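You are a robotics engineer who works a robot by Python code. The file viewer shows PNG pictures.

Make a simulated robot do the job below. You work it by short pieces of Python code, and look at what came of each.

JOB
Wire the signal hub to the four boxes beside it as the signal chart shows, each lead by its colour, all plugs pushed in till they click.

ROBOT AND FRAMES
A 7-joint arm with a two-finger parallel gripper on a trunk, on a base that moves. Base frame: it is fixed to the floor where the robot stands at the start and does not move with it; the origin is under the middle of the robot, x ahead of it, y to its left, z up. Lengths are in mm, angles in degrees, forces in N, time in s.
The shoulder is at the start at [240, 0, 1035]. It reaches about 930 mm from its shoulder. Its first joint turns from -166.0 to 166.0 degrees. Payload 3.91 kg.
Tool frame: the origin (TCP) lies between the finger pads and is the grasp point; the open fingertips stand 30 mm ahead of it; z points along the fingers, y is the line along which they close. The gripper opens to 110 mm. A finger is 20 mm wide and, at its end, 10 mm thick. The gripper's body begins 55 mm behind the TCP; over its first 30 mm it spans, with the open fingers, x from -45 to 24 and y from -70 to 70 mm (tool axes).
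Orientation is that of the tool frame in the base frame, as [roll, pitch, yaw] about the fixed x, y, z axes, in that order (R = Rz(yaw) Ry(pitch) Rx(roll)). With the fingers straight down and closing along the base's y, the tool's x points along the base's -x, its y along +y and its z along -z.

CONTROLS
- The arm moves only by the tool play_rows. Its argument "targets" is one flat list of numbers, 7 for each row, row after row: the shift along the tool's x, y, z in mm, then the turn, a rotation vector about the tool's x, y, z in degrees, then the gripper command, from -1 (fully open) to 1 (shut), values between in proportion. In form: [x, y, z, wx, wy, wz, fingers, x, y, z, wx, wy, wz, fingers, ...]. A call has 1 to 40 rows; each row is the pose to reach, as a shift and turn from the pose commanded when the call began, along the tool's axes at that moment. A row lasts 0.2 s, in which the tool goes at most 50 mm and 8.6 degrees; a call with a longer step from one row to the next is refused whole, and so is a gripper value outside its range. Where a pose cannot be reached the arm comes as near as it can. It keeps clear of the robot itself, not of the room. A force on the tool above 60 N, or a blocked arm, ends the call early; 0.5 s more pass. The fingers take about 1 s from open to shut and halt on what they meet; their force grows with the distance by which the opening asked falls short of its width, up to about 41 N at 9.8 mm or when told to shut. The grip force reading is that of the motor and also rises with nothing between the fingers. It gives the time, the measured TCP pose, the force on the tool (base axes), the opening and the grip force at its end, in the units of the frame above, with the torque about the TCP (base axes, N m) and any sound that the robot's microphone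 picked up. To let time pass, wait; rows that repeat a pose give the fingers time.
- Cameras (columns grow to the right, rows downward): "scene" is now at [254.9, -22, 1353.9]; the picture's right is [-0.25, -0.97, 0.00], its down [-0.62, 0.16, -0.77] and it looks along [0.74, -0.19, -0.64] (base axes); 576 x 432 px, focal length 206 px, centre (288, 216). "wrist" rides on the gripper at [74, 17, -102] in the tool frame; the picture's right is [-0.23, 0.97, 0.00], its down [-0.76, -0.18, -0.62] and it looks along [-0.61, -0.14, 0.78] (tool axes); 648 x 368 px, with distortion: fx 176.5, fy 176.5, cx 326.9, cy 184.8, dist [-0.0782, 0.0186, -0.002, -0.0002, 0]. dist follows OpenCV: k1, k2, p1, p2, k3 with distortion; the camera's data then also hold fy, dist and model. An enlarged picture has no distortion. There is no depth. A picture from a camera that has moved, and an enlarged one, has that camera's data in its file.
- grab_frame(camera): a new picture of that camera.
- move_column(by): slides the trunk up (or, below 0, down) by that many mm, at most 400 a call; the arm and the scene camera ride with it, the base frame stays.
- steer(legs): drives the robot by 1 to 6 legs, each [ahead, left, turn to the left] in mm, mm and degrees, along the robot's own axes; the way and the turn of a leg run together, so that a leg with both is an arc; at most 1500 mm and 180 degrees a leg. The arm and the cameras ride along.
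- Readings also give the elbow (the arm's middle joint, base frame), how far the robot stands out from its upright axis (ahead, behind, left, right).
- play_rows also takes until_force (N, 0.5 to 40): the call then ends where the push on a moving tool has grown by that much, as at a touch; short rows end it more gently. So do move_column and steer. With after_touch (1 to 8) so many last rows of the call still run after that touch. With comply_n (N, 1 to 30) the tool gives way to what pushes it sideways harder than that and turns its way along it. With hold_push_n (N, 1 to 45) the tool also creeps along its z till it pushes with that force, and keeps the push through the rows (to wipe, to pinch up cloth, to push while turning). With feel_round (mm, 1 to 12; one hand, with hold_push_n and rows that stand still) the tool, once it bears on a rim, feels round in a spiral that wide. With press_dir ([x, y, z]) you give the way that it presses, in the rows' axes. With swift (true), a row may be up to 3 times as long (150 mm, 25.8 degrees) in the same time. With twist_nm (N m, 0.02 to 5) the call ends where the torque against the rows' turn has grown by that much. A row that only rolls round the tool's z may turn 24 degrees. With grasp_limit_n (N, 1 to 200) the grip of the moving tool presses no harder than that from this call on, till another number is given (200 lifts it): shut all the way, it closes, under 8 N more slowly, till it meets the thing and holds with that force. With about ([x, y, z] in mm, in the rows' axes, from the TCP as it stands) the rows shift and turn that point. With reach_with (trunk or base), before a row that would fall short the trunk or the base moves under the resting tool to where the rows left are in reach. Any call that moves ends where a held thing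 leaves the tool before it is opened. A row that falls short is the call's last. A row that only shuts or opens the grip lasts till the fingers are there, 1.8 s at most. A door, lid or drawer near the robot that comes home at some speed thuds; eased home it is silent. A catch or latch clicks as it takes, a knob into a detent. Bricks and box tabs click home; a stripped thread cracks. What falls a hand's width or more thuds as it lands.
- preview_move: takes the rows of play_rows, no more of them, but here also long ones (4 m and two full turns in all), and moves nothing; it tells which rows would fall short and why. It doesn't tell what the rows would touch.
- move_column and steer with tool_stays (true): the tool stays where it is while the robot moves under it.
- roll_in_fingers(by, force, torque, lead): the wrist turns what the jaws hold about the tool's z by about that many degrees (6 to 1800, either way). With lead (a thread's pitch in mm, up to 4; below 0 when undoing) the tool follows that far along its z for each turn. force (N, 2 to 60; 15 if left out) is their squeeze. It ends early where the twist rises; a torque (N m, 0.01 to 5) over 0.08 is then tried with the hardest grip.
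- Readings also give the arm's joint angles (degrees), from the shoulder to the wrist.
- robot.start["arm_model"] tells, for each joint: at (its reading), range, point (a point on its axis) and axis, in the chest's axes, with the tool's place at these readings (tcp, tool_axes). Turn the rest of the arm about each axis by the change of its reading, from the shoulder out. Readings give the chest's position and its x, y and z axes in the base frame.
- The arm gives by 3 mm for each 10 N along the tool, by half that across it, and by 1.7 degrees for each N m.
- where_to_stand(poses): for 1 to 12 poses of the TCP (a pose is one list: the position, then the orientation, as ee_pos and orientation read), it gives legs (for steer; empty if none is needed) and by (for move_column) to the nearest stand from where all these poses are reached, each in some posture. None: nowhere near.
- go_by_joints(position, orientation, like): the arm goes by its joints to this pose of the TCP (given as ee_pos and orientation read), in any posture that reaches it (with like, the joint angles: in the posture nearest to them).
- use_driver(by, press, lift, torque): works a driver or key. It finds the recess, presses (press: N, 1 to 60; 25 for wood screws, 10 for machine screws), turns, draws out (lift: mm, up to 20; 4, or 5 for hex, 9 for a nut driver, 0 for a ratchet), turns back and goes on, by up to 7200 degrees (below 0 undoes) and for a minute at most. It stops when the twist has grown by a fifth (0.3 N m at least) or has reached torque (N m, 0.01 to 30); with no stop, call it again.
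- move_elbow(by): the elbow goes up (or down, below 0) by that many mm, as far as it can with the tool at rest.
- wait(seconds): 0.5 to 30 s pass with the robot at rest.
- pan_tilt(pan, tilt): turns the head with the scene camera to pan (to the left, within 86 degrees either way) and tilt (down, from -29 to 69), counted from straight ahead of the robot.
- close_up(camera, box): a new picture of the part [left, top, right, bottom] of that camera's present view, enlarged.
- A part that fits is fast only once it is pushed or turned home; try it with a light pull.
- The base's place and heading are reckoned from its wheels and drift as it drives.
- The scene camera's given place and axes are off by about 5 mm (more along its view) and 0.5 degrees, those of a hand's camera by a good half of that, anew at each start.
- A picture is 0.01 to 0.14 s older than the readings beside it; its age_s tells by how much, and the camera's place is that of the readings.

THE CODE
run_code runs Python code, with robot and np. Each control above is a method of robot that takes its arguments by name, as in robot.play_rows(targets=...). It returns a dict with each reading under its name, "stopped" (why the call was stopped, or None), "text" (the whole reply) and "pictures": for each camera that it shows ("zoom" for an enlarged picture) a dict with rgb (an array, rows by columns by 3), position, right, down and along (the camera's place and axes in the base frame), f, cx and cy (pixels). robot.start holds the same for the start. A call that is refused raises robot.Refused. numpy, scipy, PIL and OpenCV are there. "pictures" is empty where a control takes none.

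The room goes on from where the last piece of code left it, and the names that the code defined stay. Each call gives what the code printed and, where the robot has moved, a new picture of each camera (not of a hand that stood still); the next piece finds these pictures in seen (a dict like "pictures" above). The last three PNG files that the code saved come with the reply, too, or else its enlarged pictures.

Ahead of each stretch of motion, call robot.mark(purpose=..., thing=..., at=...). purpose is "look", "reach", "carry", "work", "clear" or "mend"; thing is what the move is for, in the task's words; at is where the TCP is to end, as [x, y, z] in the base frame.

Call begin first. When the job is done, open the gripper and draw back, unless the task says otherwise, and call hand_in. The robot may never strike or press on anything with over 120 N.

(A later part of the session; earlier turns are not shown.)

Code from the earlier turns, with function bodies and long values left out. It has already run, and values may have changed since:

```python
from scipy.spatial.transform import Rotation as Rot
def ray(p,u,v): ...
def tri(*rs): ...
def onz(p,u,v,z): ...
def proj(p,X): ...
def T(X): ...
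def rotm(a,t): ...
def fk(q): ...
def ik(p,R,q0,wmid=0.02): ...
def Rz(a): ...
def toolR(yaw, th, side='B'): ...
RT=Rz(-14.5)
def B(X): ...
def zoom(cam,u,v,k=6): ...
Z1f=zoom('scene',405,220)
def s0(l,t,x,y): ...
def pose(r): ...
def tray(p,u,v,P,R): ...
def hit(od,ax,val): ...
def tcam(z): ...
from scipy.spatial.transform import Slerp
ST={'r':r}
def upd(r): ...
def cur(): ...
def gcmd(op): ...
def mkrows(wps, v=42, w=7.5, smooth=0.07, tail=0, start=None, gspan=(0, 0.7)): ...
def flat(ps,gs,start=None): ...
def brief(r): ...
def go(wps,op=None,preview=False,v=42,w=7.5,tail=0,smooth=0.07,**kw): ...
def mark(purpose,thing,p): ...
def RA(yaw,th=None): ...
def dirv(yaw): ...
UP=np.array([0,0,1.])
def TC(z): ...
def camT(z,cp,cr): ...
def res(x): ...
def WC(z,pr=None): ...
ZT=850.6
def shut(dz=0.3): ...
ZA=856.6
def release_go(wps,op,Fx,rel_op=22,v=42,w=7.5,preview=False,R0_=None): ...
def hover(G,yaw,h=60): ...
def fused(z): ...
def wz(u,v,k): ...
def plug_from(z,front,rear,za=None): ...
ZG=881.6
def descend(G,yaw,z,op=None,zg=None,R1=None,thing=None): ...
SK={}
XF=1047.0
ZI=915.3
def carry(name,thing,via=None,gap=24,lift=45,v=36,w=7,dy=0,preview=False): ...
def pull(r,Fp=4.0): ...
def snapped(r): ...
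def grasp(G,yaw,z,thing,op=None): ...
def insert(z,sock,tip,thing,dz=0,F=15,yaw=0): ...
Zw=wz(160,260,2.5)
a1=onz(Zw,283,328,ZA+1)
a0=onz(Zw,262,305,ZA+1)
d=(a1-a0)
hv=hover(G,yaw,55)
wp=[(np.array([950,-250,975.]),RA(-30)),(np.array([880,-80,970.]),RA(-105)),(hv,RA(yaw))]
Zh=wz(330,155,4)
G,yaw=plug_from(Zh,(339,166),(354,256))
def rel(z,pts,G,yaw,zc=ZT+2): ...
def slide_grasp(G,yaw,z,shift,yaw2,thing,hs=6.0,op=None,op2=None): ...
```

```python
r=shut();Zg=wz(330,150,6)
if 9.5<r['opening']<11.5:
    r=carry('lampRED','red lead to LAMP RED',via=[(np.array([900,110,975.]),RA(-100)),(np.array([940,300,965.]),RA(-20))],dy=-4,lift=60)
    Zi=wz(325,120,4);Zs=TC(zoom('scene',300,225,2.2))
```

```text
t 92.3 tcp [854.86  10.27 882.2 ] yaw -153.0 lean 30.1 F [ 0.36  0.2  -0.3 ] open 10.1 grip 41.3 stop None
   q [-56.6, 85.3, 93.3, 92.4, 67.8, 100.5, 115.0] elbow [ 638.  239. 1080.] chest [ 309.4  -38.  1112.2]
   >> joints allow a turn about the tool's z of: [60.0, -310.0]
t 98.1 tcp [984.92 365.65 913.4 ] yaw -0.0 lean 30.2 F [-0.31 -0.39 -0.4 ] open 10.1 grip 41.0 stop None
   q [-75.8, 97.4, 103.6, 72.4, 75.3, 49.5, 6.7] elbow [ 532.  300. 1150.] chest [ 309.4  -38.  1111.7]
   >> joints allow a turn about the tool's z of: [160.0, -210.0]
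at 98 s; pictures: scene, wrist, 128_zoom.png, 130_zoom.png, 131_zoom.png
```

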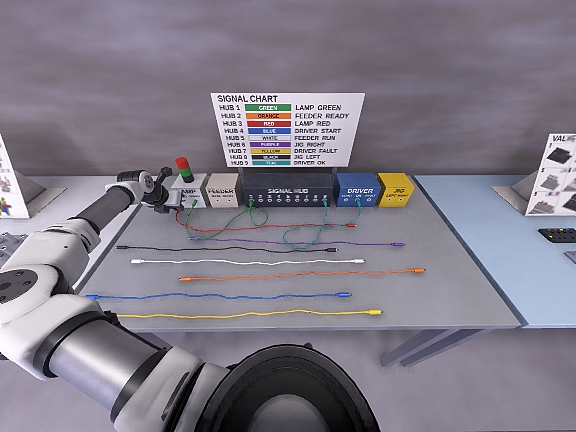

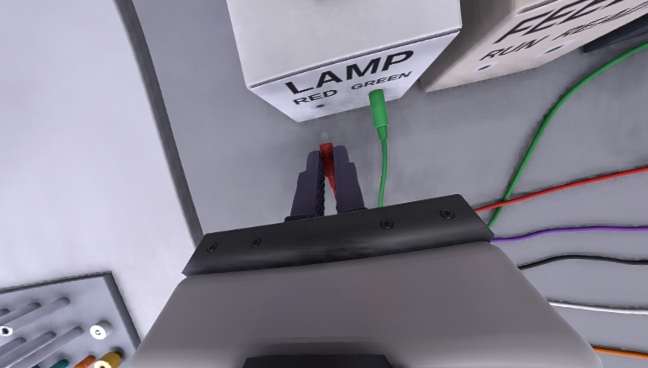

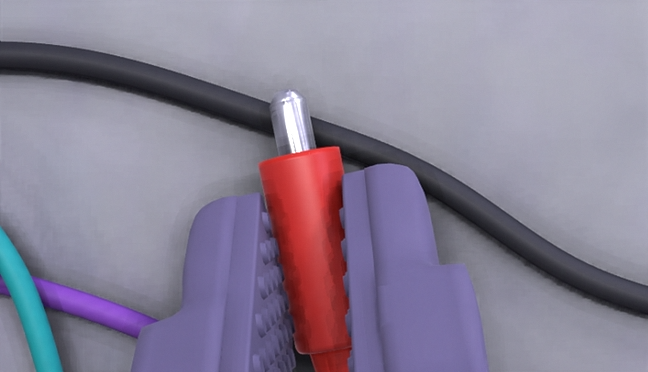

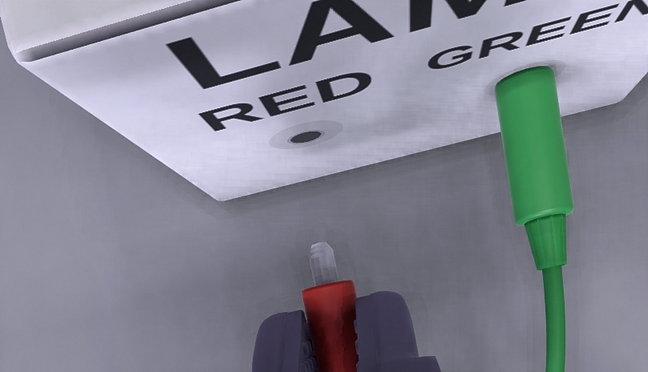

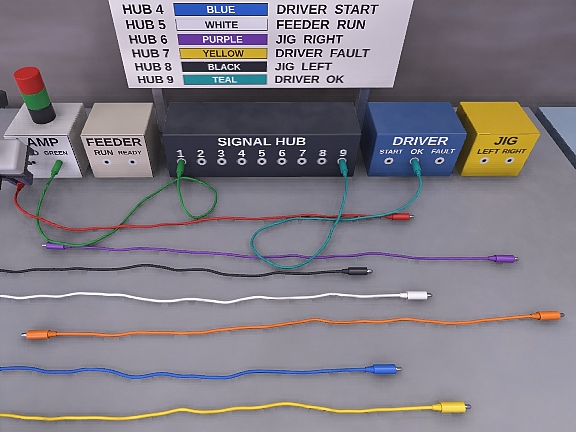

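```python
Zs=TC(zoom('scene',330,228,6));Zs2=TC(zoom('scene',215,222,5));Zs3=TC(zoom('scene',290,130,3.5))
print([onz(Zs,*q,ZA) for q in [(420,200)]])
```

```text
[array([ 942.42, -279.21,  856.6 ])]
at 98 s; pictures: 133_zoom.png, 134_zoom.png, 135_zoom.png
```

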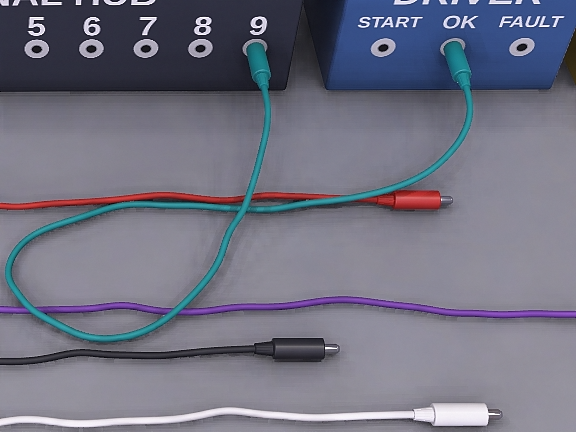

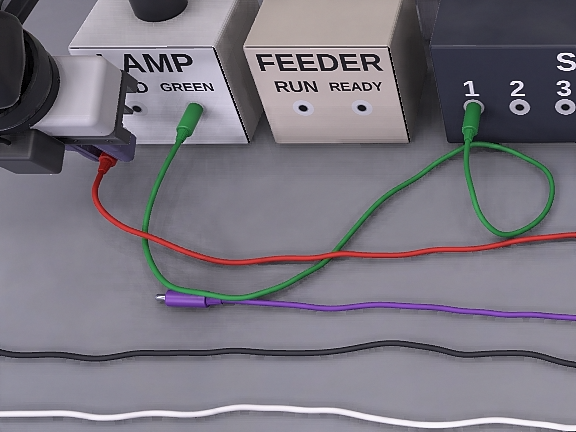

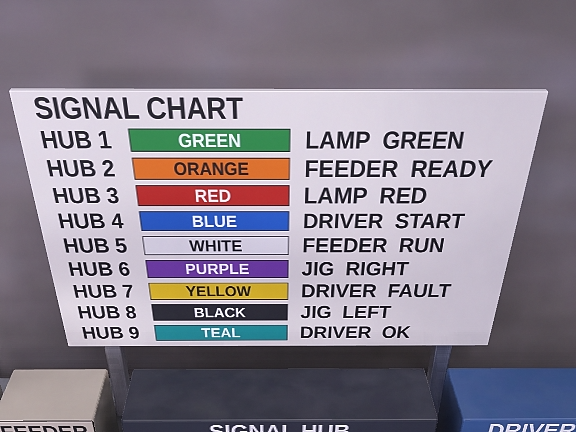

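```python
p,R=cur()
far=np.array([975,580,1140.])
wp=[(np.array([970,410,965.]),RA(20,38)),(far,RA(72,68))]
go(wp,preview=True)
ch=RT.T@np.array(ST['r']['chest position']);print(ik(far-ch,RA(72,68),np.array(ST['r']['joint angles']))) 
```

```text
13 every row is in reach
(array([-67.09, 102.59,  95.46,  52.18, 139.21,  61.12, -72.71]), np.float64(0.0008217005499072646))
at 98 s; pictures: scene, wrist
```

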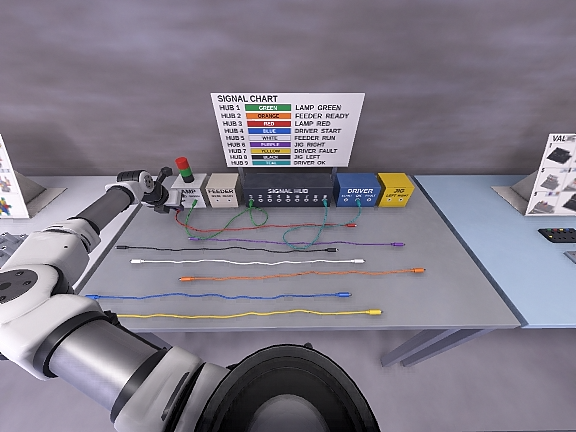

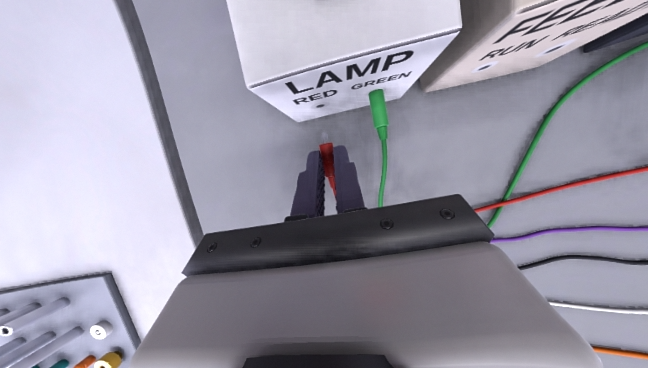

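```python
mark('work','draw the red lead from under the teal lead',far)
r=go(wp,v=30,w=7)
Zs=TC(zoom('scene',280,225,3.5))
```

```text
t 101.5 tcp [ 976.2   582.68 1141.6 ] yaw 71.4 lean 68.0 F [-0.15  0.17 -0.4 ] open 10.1 grip 41.2 stop None
   q [-65.2, 108.7, 109.4, 51.0, 128.3, 56.4, -77.2] elbow [ 585.  261. 1217.] chest [ 309.4  -38.  1112.4]
   >> joints allow a turn about the tool's z of: [250.0, -110.0]
at 102 s; pictures: scene, wrist, 139_zoom.png
```

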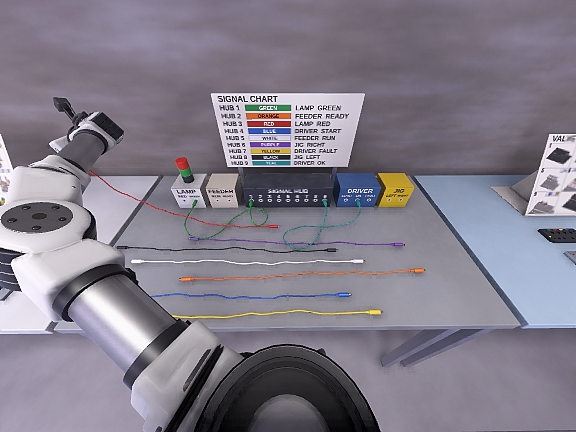

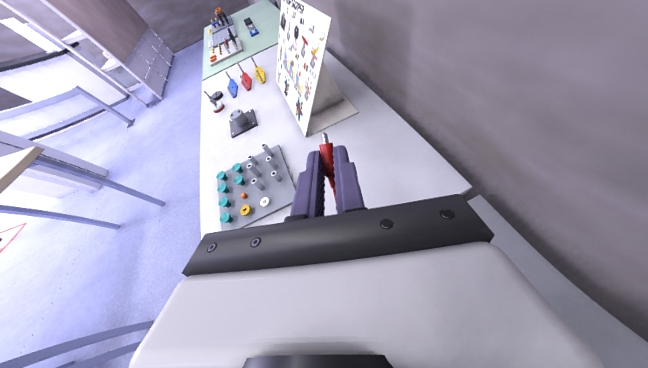

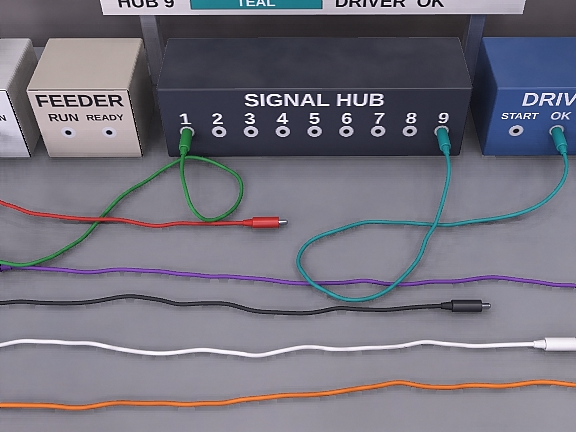

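```python
pre=np.array([XF-37.5-24,SK['lampRED']-4,ZI])
mark('carry','red lead to LAMP RED',pre)
r=go([(np.array([980,500,1030.]),RA(20,40)),(pre+[-22,22,22],RA(0)),(pre,RA(0))],v=36,w=7.5)
Zi=wz(325,120,4);Zs=TC(zoom('scene',230,225,2.5))
```

```text
t 105.1 tcp [986.24 364.96 913.3 ] yaw -0.3 lean 30.1 F [-0.04 -1.04  0.4 ] open 10.1 grip 41.0 stop None
   q [-76.5, 92.4, 96.5, 72.5, 83.1, 54.5, 5.4] elbow [ 529.  304. 1122.] chest [ 309.4  -38.  1112.4]
   >> joints allow a turn about the tool's z of: [160.0, -180.0]
at 105 s; pictures: scene, wrist, 142_zoom.png, 143_zoom.png
```

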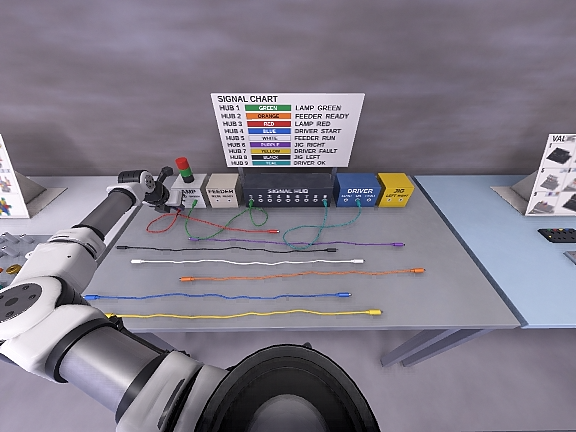

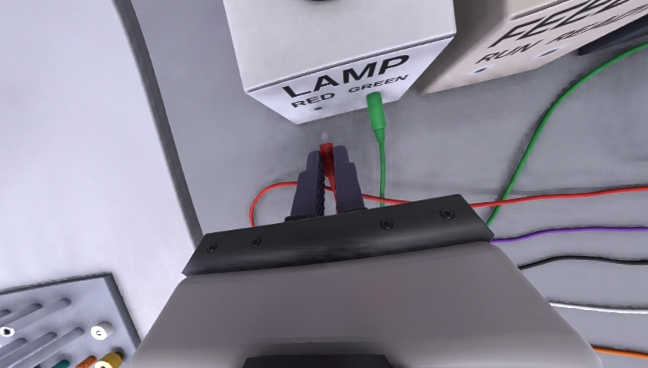

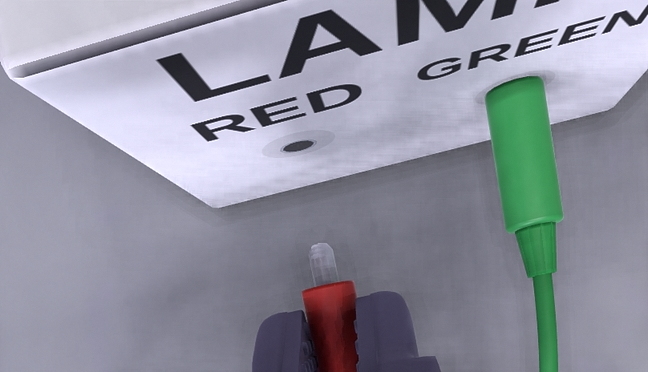

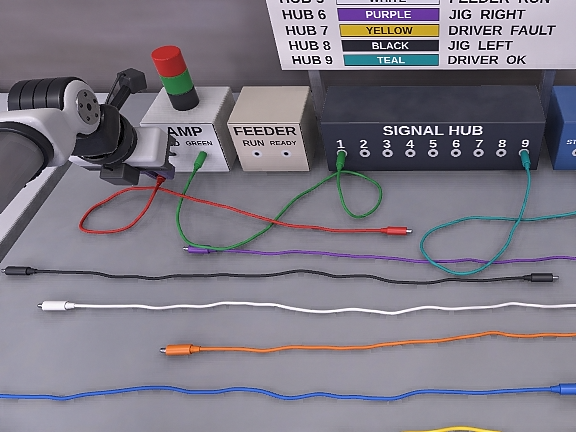

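```python
r=insert(Zi,(298.5,146),(319,242),'red plug into LAMP RED',dz=-0.5)
if snapped(r): r=pull(r,5)
Zc=wz(325,140,6);Zs=TC(zoom('scene',270,228,5))
```

```text
socket [1043.11  364.37  890.6 ] tip [1023.04  364.2   889.24] tip-tcp [ 37.18  -0.26 -25.  ] gap 20.1 dy -0.0 dz 0.6
t 108.6 tcp [1016.53  364.84  916.1 ] yaw 0.2 lean 29.5 F [-9.38 -1.29  1.1 ] open 10.2 grip 41.1 stop None
   q [-70.7, 91.8, 96.0, 64.3, 82.0, 56.1, 7.5] elbow [ 562.  291. 1120.] chest [ 308.9  -38.2 1112.4]
   >> joints allow a turn about the tool's z of: [160.0, -180.0]
   >> heard: snap
travel beyond gap 10.2
t 109.5 tcp [1016.36  364.69  915.7 ] yaw 0.1 lean 30.2 F [ 2.13  0.55 -0.2 ] open 10.2 grip 41.4 stop None
   q [-71.3, 91.8, 96.1, 65.3, 82.4, 55.2, 7.0] elbow [ 556.  292. 1118.] chest [ 309.7  -38.1 1112.3]
   >> mean force: [2.28, 0.2, -0.3]
   >> joints allow a turn about the tool's z of: [160.0, -180.0]
moved in pull [-0.17 -0.15 -0.4 ]
pull 2.157300619251197
at 110 s; pictures: scene, wrist, 147_zoom.png, 148_zoom.png
```

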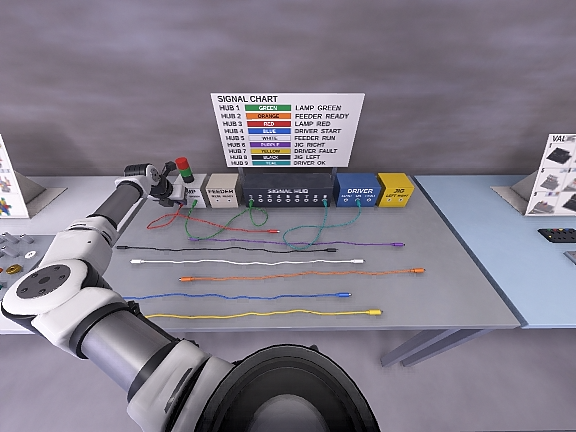

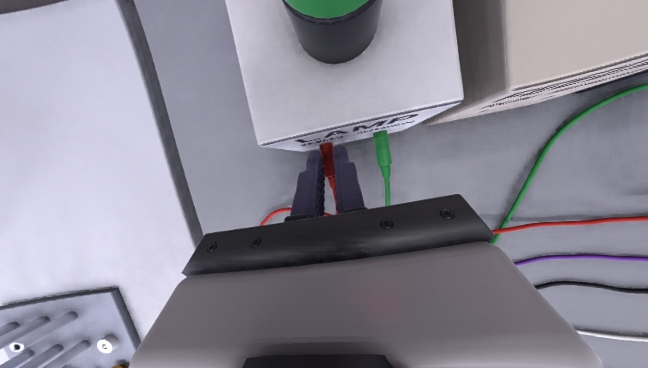

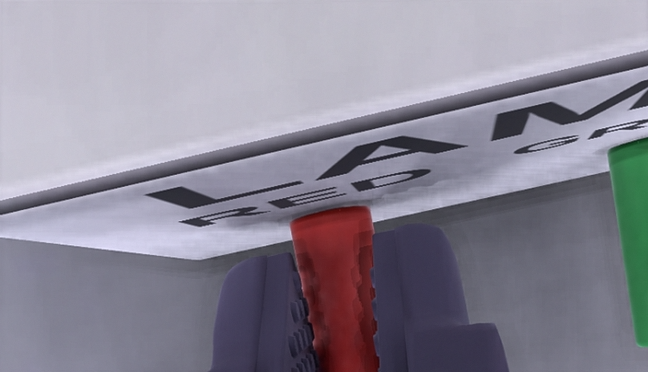

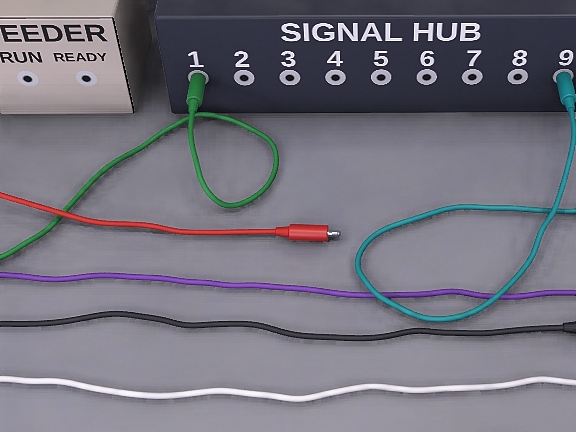

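```python
G,yaw=plug_from(Zs,(327,234),(290,232))
G=G+[0,-1.5,0]
hv=hover(G,yaw,48)
mark('reach','red lead, right plug',hv)
wp=[(np.array([965,300,975.]),RA(-12)),(np.array([920,70,965.]),RA(-75)),(hv,RA(yaw))]
r=release_go(wp,24,ST['Fx'])
Zh=wz(330,155,4)
```

```text
front [913.52  -1.55 856.6 ] rear [915.54  25.36 856.6 ] len 27.0 yaw -94.3 G [914.94  17.39 856.6 ]
t 113.7 tcp [914.95  23.95 930.7 ] yaw -94.3 lean 30.1 F [0.05 0.22 0.  ] open 24.3 grip 0.0 stop None
   q [-65.5, 86.6, 87.5, 95.0, 65.9, 80.0, 66.4] elbow [ 588.  277. 1092.] chest [ 309.4  -38.  1112.4]
   >> joints allow a turn about the tool's z of: [110.0, -270.0]
at 114 s; pictures: scene, wrist, 151_zoom.png
```

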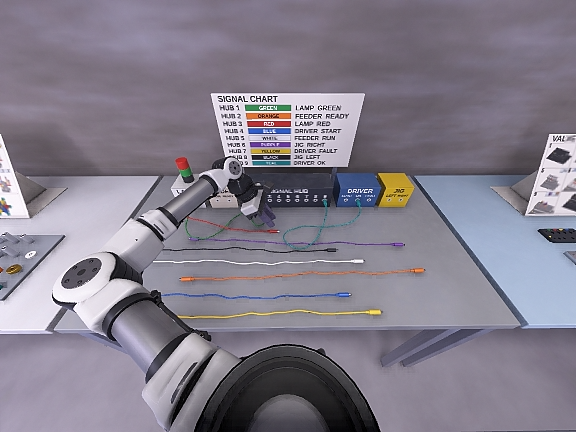

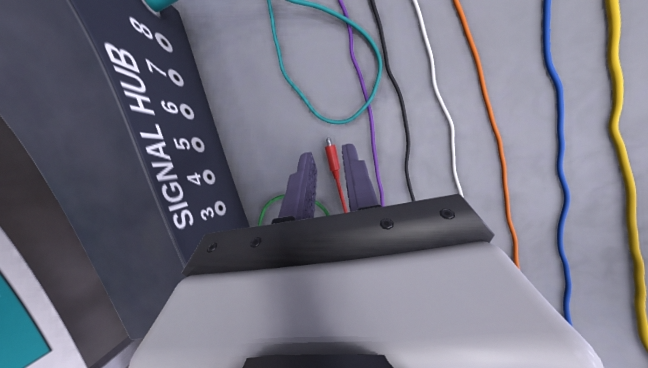

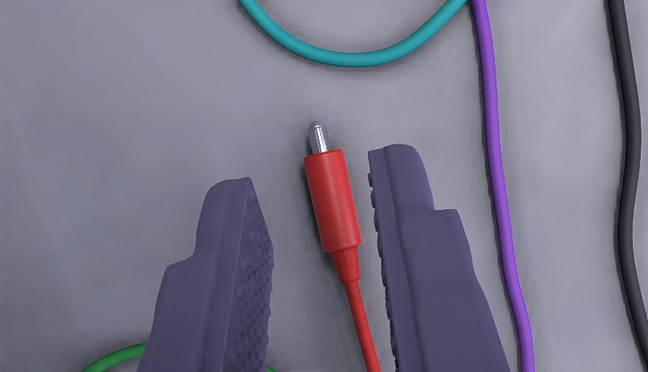

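```python
G,yaw=plug_from(Zh,(324,154),(342,248))
Zg=grasp(G,yaw,Zh,'red lead, right plug')
if 9.5<ST['r']['opening']<11.5:
    r=carry('hub3','red lead to hub 3',via=[(np.array([940,26,932.]),RA(-35))],dy=-2)
    Zi=wz(325,120,4);Zs=TC(zoom('scene',230,225,2.5))
```

```text
front [913.69  -4.55 856.6 ] rear [915.64  22.95 856.6 ] len 27.6 yaw -94.1 G [915.06  14.69 856.6 ]
t 117.1 tcp [917.43  25.52 881.3 ] yaw -93.9 lean 30.1 F [-0.34  0.53  0.3 ] open 24.3 grip 0.0 stop stopped in row 15: the force on the tool changed by as much as was asked; the commanded pose now lies on the row's line, as far along as the tool got
   q [-65.0, 82.9, 91.2, 93.6, 69.2, 77.5, 68.6] elbow [ 594.  273. 1068.] chest [ 309.4  -38.  1112.3]
   >> joints allow a turn about the tool's z of: [100.0, -280.0]
   >> stopped in row 15: the force on the tool changed by as much as was asked; the commanded pose now lies on the row's line, as far along as the tool got
t 118.1 tcp [917.43  25.52 881.3 ] yaw -93.9 lean 30.1 F [-0.44  0.51  1.1 ] open 10.0 grip 40.8 stop None
   q [-65.0, 82.9, 91.2, 93.6, 69.2, 77.5, 68.6] elbow [ 594.  273. 1068.] chest [ 309.4  -38.  1112.4]
   >> joints allow a turn about the tool's z of: [100.0, -280.0]
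t 121.9 tcp [981.01  28.12 915.7 ] yaw -0.1 lean 30.3 F [0.07 0.53 1.  ] open 10.3 grip 40.8 stop None
   q [-61.8, 98.2, 99.0, 109.3, 110.6, 59.9, -55.8] elbow [ 610.  259. 1159.] chest [ 309.5  -38.  1112.4]
   >> joints allow a turn about the tool's z of: [230.0, -160.0]
at 122 s; pictures: scene, wrist, 155_zoom.png, 157_zoom.png, 158_zoom.png
```

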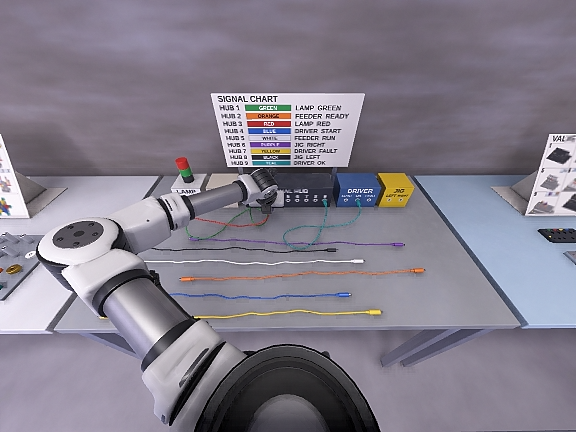

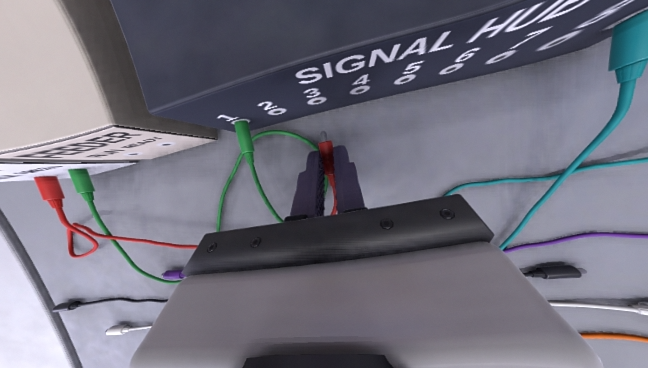

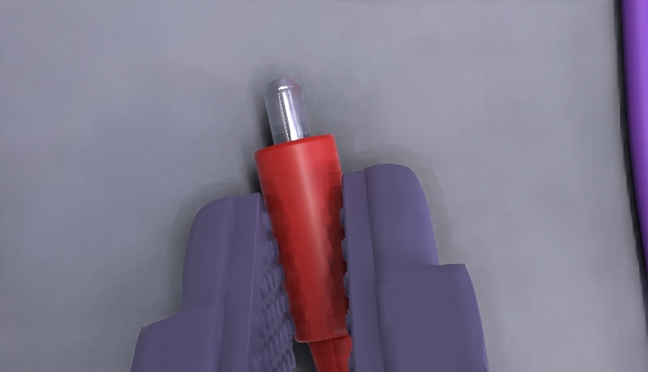

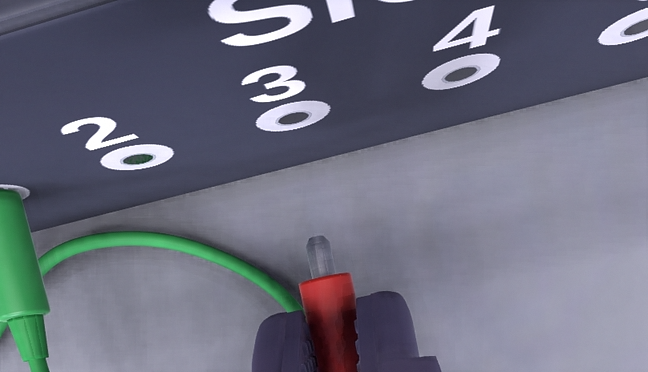

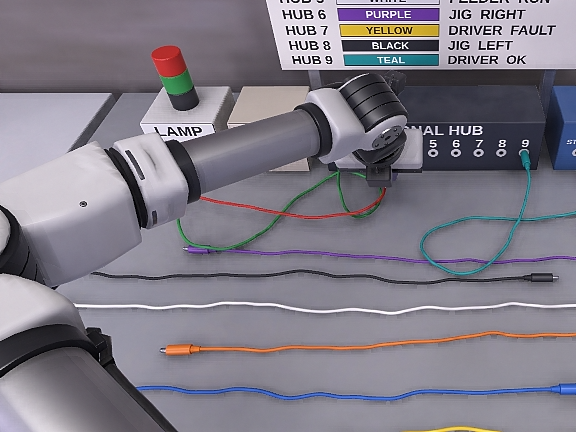

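```python
r=insert(Zi,(293.5,117),(316.5,235),'red plug into hub 3')
if snapped(r): r=pull(r,5.5)
Zc=wz(325,140,6);Zw=wz(170,255,3);Zs=TC(zoom('scene',205,232,5))
```

```text
socket [1044.35   28.43  890.6 ] tip [1019.57   28.36  890.14] tip-tcp [ 38.86   0.49 -25.  ] gap 24.9 dy 0.4 dz 0.2
t 125.3 tcp [1016.93   28.22  916.8 ] yaw 0.1 lean 29.1 F [-13.87  -0.28  -1.  ] open 9.9 grip 40.8 stop None
   q [-57.2, 97.3, 98.7, 100.6, 106.7, 60.0, -50.6] elbow [ 634.  241. 1156.] chest [ 308.9  -38.  1113.3]
   >> joints allow a turn about the tool's z of: [220.0, -160.0]
   >> heard: snap
travel beyond gap 11.0
t 126.2 tcp [1016.59   28.34  916.3 ] yaw 0.1 lean 29.8 F [ 2.88  0.44 -2.8 ] open 9.9 grip 40.9 stop None
   q [-57.7, 97.2, 98.8, 101.5, 107.8, 59.4, -51.3] elbow [ 631.  248. 1153.] chest [ 308.4  -37.4 1112.4]
   >> mean force: [2.47, -0.56, -2.77]
   >> joints allow a turn about the tool's z of: [220.0, -160.0]
moved in pull [-0.34  0.12 -0.5 ]
pull 2.5315374740044136
at 126 s; pictures: scene, wrist, 162_zoom.png, 163_zoom.png, 164_zoom.png
```

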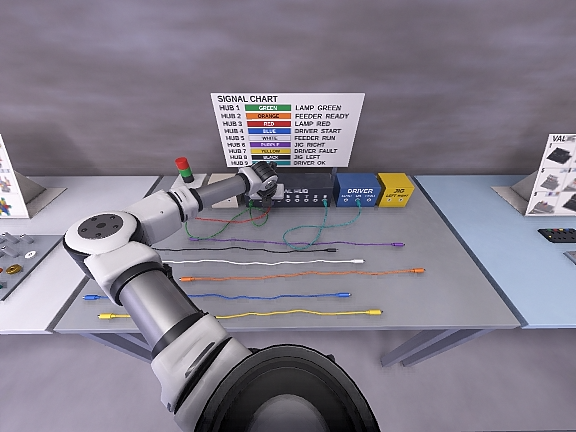

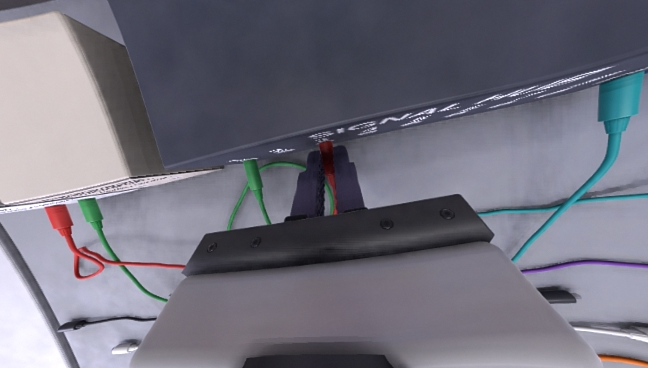

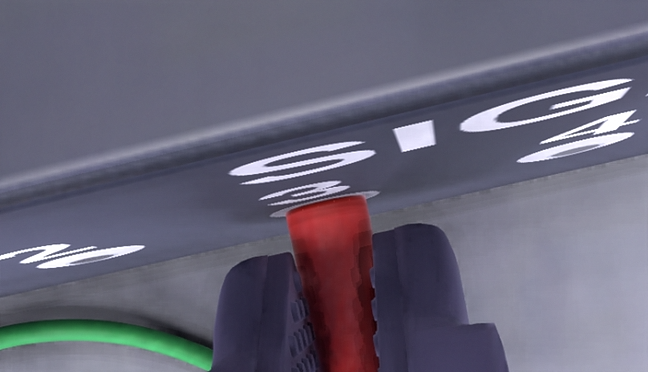

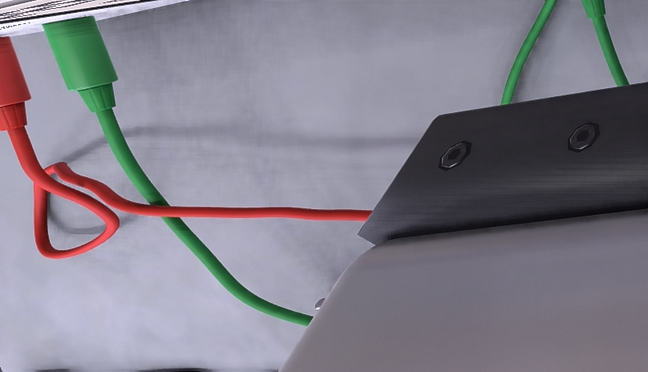

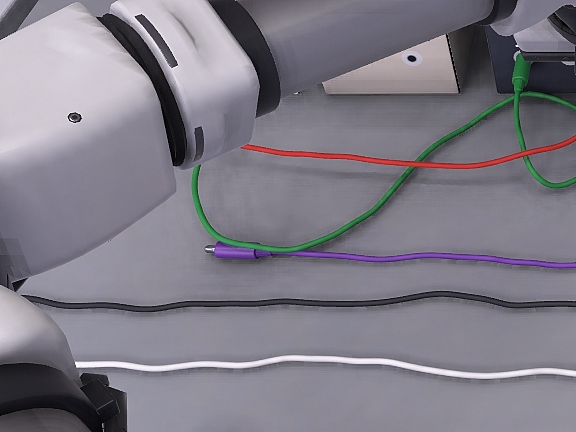

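```python
G,yaw=plug_from(TC(Z1f),(277,361),(227,359))
hv=hover(G+[-1,0,0],yaw,48)
mark('reach','purple lead, right plug',hv)
wp=[(np.array([950,-30,975.]),RA(-10)),(np.array([860,-360,960.]),RA(-80)),(hv,RA(yaw))]
r=release_go(wp,24,ST['Fx'])
Zh=wz(330,155,4)
```

```text
front [ 852.74 -433.62  856.6 ] rear [ 854.27 -405.67  856.6 ] len 28.0 yaw -93.1 G [ 853.81 -414.16  856.6 ]
t 130.4 tcp [ 853.51 -403.86  932.1 ] yaw -93.1 lean 30.2 F [-0.32  0.02 -0.2 ] open 24.0 grip 0.0 stop None
   q [-19.3, 90.1, 90.7, 99.0, 81.9, 60.1, 15.5] elbow [ 761.   47. 1109.] chest [ 307.9  -37.3 1112.5]
   >> joints allow a turn about the tool's z of: [150.0, -210.0]
at 130 s; pictures: scene, wrist, 167_zoom.png
```

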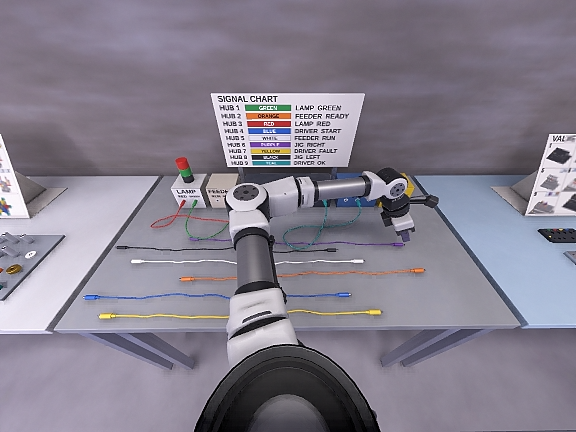

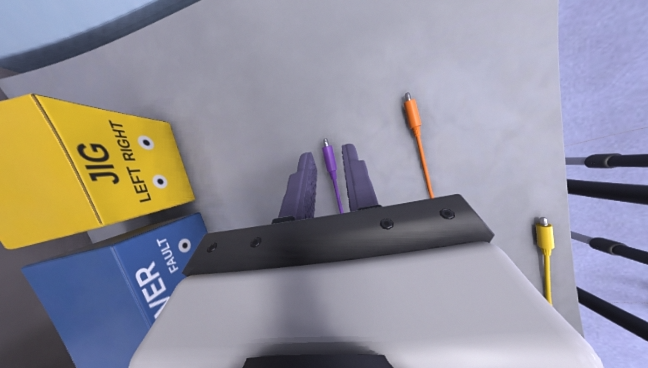

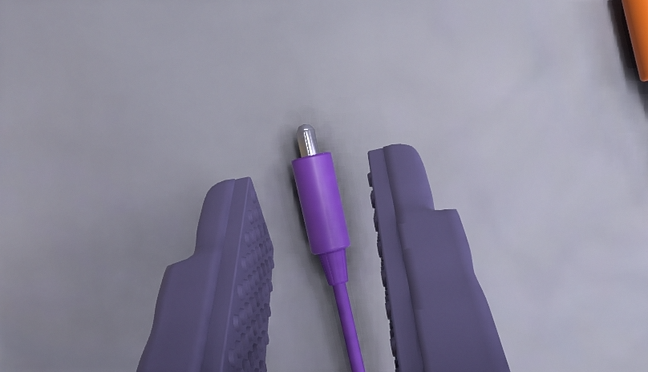

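```python
G,yaw=plug_from(Zh,(311.5,157),(331,250))
Zg=grasp(G,yaw,Zh,'purple lead, right plug')
if 9.5<ST['r']['opening']<11.5:
    r=carry('jigR','purple lead to JIG RIGHT',via=[(np.array([885,-505,925.]),RA(-55))],lift=35)
    Zi=wz(325,120,4);Zs=TC(zoom('scene',300,230,2.2))
```

```text
front [ 855.41 -433.24  856.6 ] rear [ 856.55 -405.67  856.6 ] len 27.6 yaw -92.4 G [ 856.21 -413.96  856.6 ]
t 134.0 tcp [ 856.75 -405.61  880.9 ] yaw -92.2 lean 30.2 F [ 0.67  1.   -0.5 ] open 24.0 grip 0.0 stop stopped in row 15: the force on the tool changed by as much as was asked; the commanded pose now lies on the row's line, as far along as the tool got
   q [-19.0, 86.7, 95.1, 98.1, 86.5, 56.1, 15.1] elbow [ 762.   46. 1089.] chest [ 307.8  -37.3 1112.4]
   >> joints allow a turn about the tool's z of: [150.0, -190.0]
   >> stopped in row 15: the force on the tool changed by as much as was asked; the commanded pose now lies on the row's line, as far along as the tool got
t 135.0 tcp [ 856.65 -405.63  881.  ] yaw -92.2 lean 30.2 F [-0.43 -0.32 -0.2 ] open 10.2 grip 40.4 stop None
   q [-19.0, 86.7, 95.1, 98.1, 86.5, 56.1, 15.1] elbow [ 762.   46. 1089.] chest [ 307.8  -37.3 1112.5]
   >> joints allow a turn about the tool's z of: [150.0, -190.0]
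t 138.8 tcp [ 985.39 -489.26  916.8 ] yaw -0.3 lean 30.3 F [0.27 0.17 0.4 ] open 10.2 grip 40.8 stop None
   q [13.3, 95.4, 102.4, 62.1, 109.6, 74.8, -80.3] elbow [ 750. -154. 1137.] chest [ 307.8  -37.3 1112.5]
   >> joints allow a turn about the tool's z of: [250.0, -110.0]
at 139 s; pictures: scene, wrist, 171_zoom.png, 173_zoom.png, 174_zoom.png
```

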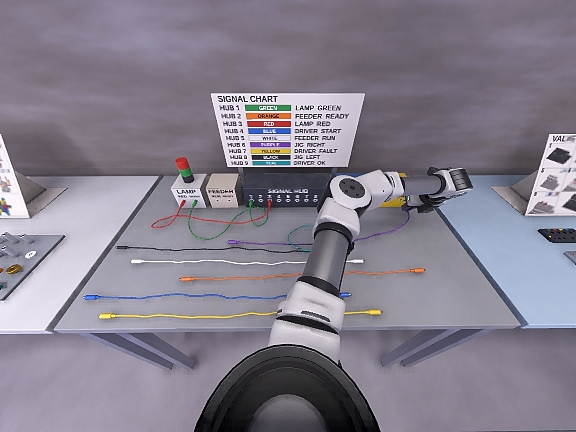

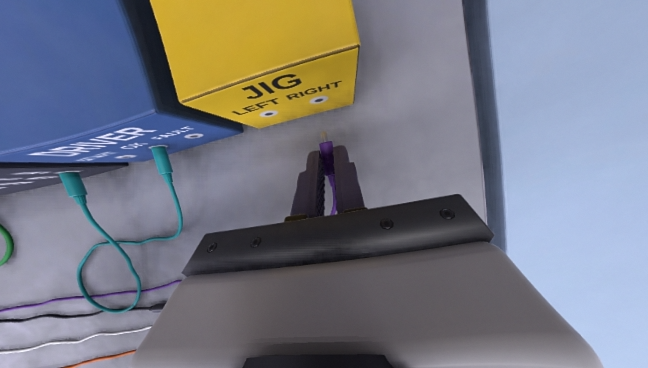

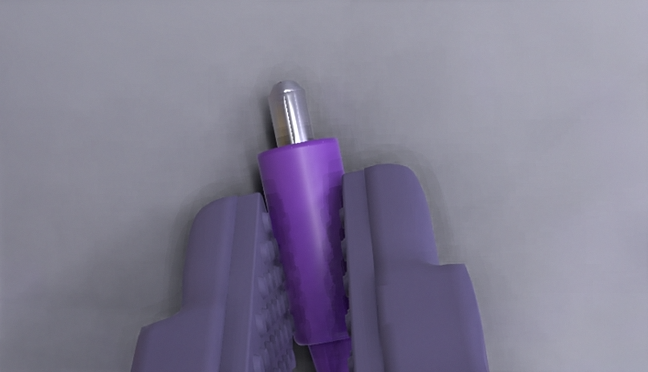

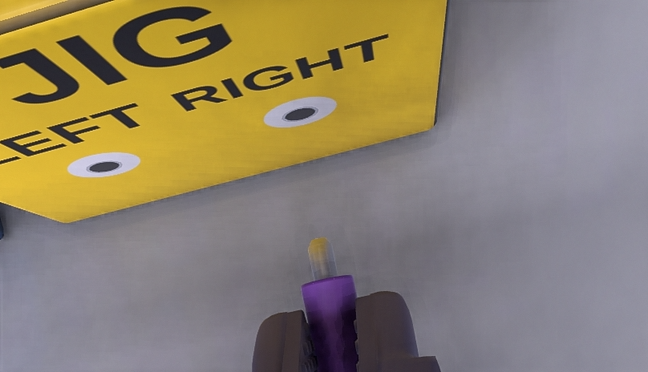

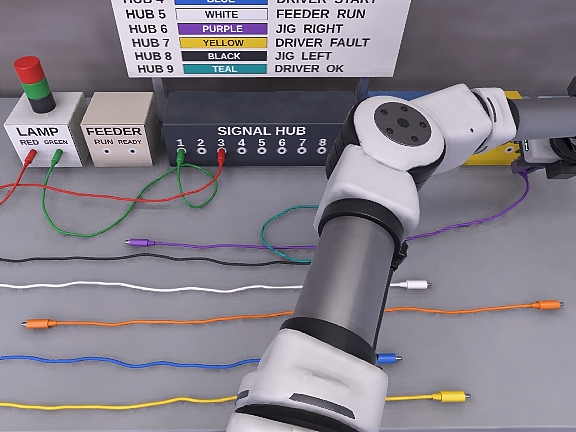

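```python
r=insert(Zi,(300,113.5),(318,237),'purple plug into JIG RIGHT',dz=-0.5)
if snapped(r): r=pull(r,6)
Zc=wz(325,140,6);Zs=TC(zoom('scene',260,240,5))
```

```text
socket [1049.91 -490.93  890.6 ] tip [1023.52 -489.81  892.45] tip-tcp [ 38.37  -0.1  -25.  ] gap 26.5 dy -1.2 dz -2.6
t 142.8 tcp [1020.48 -491.55  914.9 ] yaw 0.3 lean 29.5 F [-9.39  3.97  1.  ] open 10.2 grip 40.8 stop None
   q [17.6, 93.3, 101.6, 48.6, 107.7, 72.9, -71.6] elbow [ 743. -181. 1127.] chest [ 309.   -37.5 1112.5]
   >> joints allow a turn about the tool's z of: [240.0, -100.0]
   >> heard: snap
travel beyond gap 8.6
t 143.6 tcp [1020.19 -491.21  914.5 ] yaw 0.1 lean 30.1 F [ 2.33 -3.01  2.2 ] open 10.2 grip 40.9 stop None
   q [16.8, 93.6, 101.9, 50.5, 108.4, 72.4, -72.8] elbow [ 745. -178. 1127.] chest [ 309.   -37.5 1112.5]
   >> mean force: [1.67, -2.79, 1.17]
   >> joints allow a turn about the tool's z of: [240.0, -100.0]
moved in pull [-0.29  0.34 -0.4 ]
pull 2.3153667707433314
at 144 s; pictures: scene, wrist, 178_zoom.png, 179_zoom.png
```

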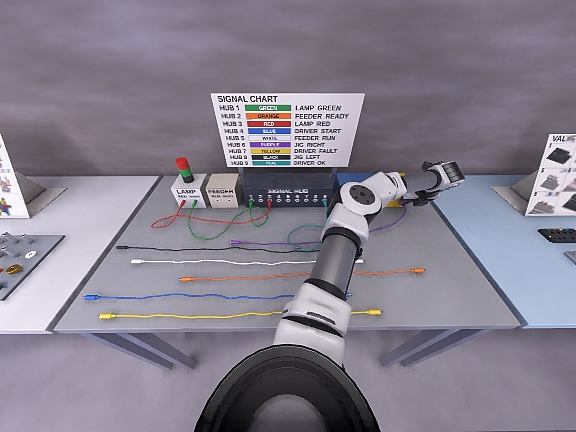

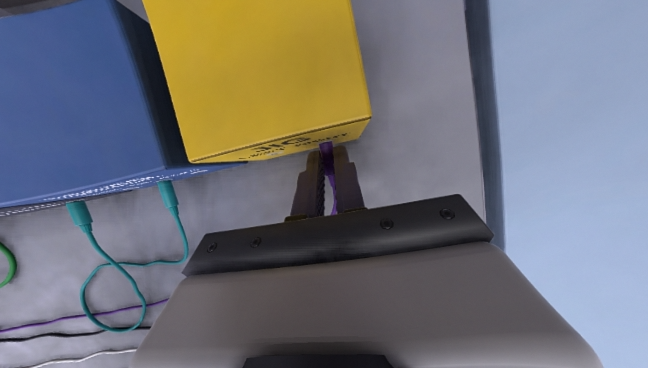

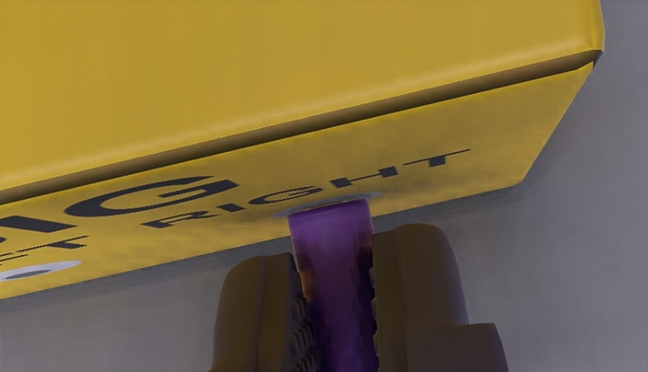

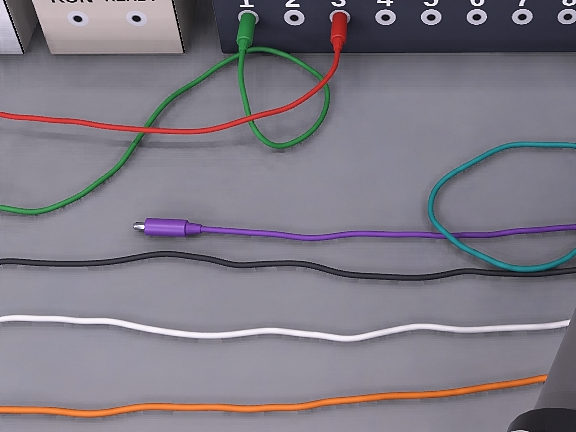

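```python
G,yaw=plug_from(Zs,(146,227),(186,228))
G=G+[-1,-3,0]
hv=hover(G,yaw,48)
mark('reach','purple lead, left plug',hv)
wp=[(np.array([955,-420,975.]),RA(8)),(np.array([875,70,965.]),RA(78)),(hv,RA(yaw))]
r=release_go(wp,22,ST['Fx'])
Zh=wz(330,155,4)
```

```text
front [865.9  156.61 856.6 ] rear [864.92 128.81 856.6 ] len 27.8 yaw 88.0 G [865.22 137.22 856.6 ]
t 148.7 tcp [862.4  127.28 926.9 ] yaw 88.1 lean 29.7 F [-0.51 -0.03  0.3 ] open 22.2 grip 0.1 stop None
   q [-62.9, 106.2, 102.2, 113.4, 99.9, 94.5, -137.7] elbow [ 597.  254. 1208.] chest [ 308.9  -37.3 1112.5]
   >> joints allow a turn about the tool's z of: [310.0, -40.0]
at 149 s; pictures: scene, wrist, 182_zoom.png
```

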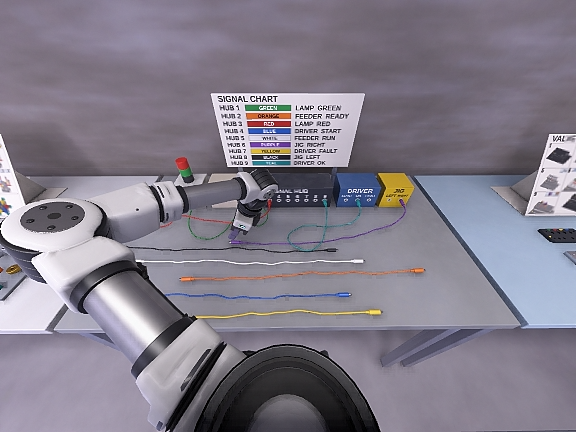

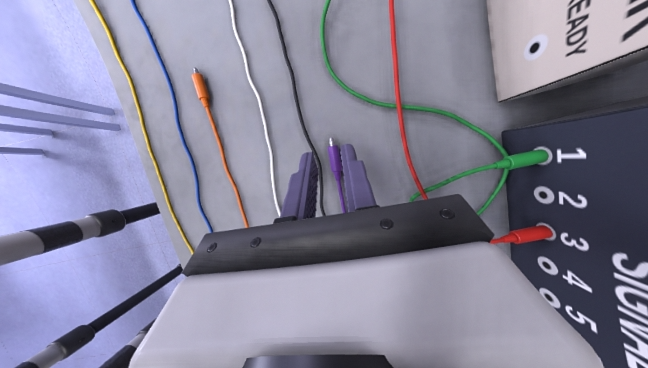

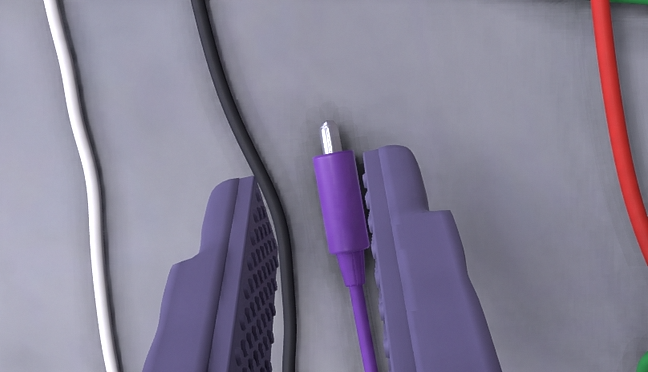

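```python
G,yaw=plug_from(Zh,(334,156),(349,250))
print(rel(Zh,[(262,178),(280,220),(287,270)],G,yaw))
r=slide_grasp(G+dirv(yaw+90)*-1,yaw,Zh,dirv(yaw+90)*-6,yaw-3,'purple lead, left plug',op2=17)
if r['stopped'] and abs(cur()[0][2]-ZG)<1.6: r=shut()
Zg=wz(330,150,6)
```

```text
front [865.38 153.43 856.6 ] rear [863.72 126.57 856.6 ] len 26.9 yaw 86.5 G [864.21 134.51 856.6 ]
[(16.6, 22.2), (3.7, 19.0), (-11.2, 19.5)]
t 153.5 tcp [870.4  124.29 880.1 ] yaw 83.6 lean 30.0 F [ 0.08 -0.7  -0.4 ] open 17.0 grip 0.0 stop stopped in row 21: the force on the tool changed by as much as was asked; the commanded pose now lies on the row's line, as far along as the tool got
   q [-61.1, 102.8, 107.3, 112.9, 105.9, 90.7, -136.5] elbow [ 610.  254. 1183.] chest [ 308.9  -37.3 1112.4]
   >> joints allow a turn about the tool's z of: [310.0, -40.0]
   >> stopped in row 21: the force on the tool changed by as much as was asked; the commanded pose now lies on the row's line, as far along as the tool got
22 [870.15 124.94 881.6 ]
t 154.2 tcp [870.5  124.32 880.1 ] yaw 83.6 lean 30.0 F [-0.87 -0.23 -0.6 ] open 10.4 grip 40.6 stop None
   q [-61.1, 102.8, 107.3, 112.9, 105.9, 90.7, -136.5] elbow [ 610.  254. 1183.] chest [ 308.9  -37.3 1112.5]
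   >> joints allow a turn about the tool's z of: [310.0, -40.0]
at 154 s; pictures: scene, wrist, 186_zoom.png
```

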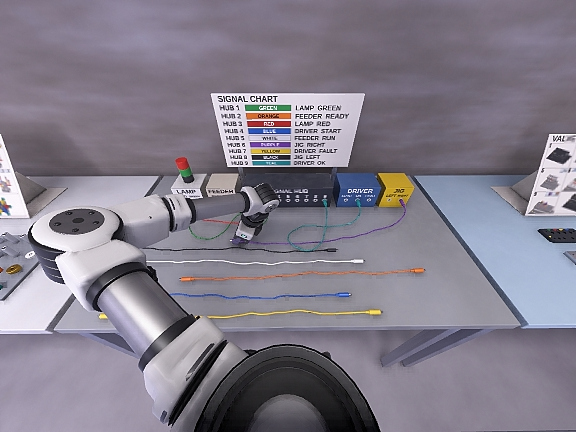

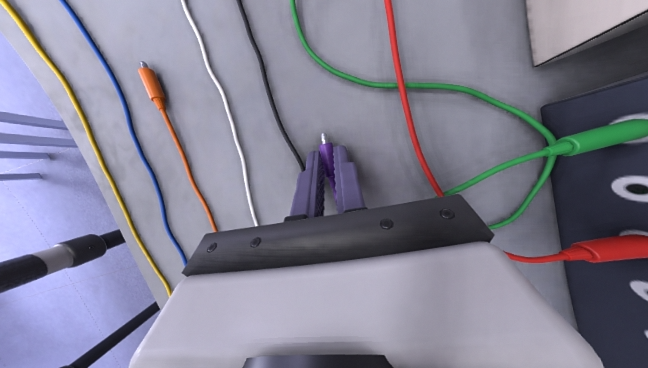

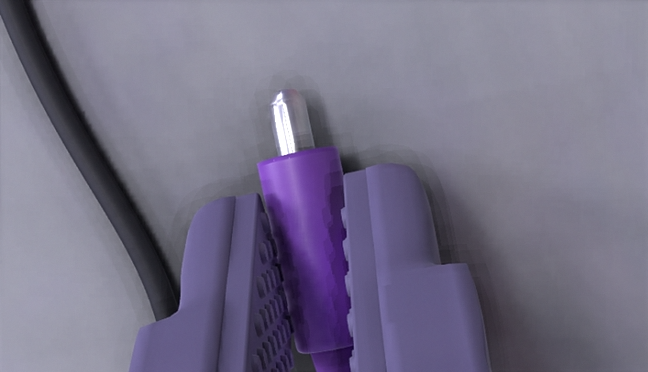

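```python
r=carry('hub6','purple lead to hub 6',via=[(np.array([925,40,965.]),RA(35))],dy=-1.5,lift=55)
Zi=wz(325,120,4);Zs=TC(zoom('scene',300,230,2.5))
```

```text
t 157.8 tcp [982.47 -80.99 915.  ] yaw -0.3 lean 30.5 F [ 0.05 -0.19 -0.1 ] open 10.4 grip 41.0 stop None
   q [-48.4, 101.2, 101.1, 109.8, 112.5, 62.9, -70.1] elbow [ 670.  202. 1174.] chest [ 308.9  -37.4 1112.5]
   >> joints allow a turn about the tool's z of: [250.0, -150.0]
at 158 s; pictures: scene, wrist, 189_zoom.png, 190_zoom.png
```

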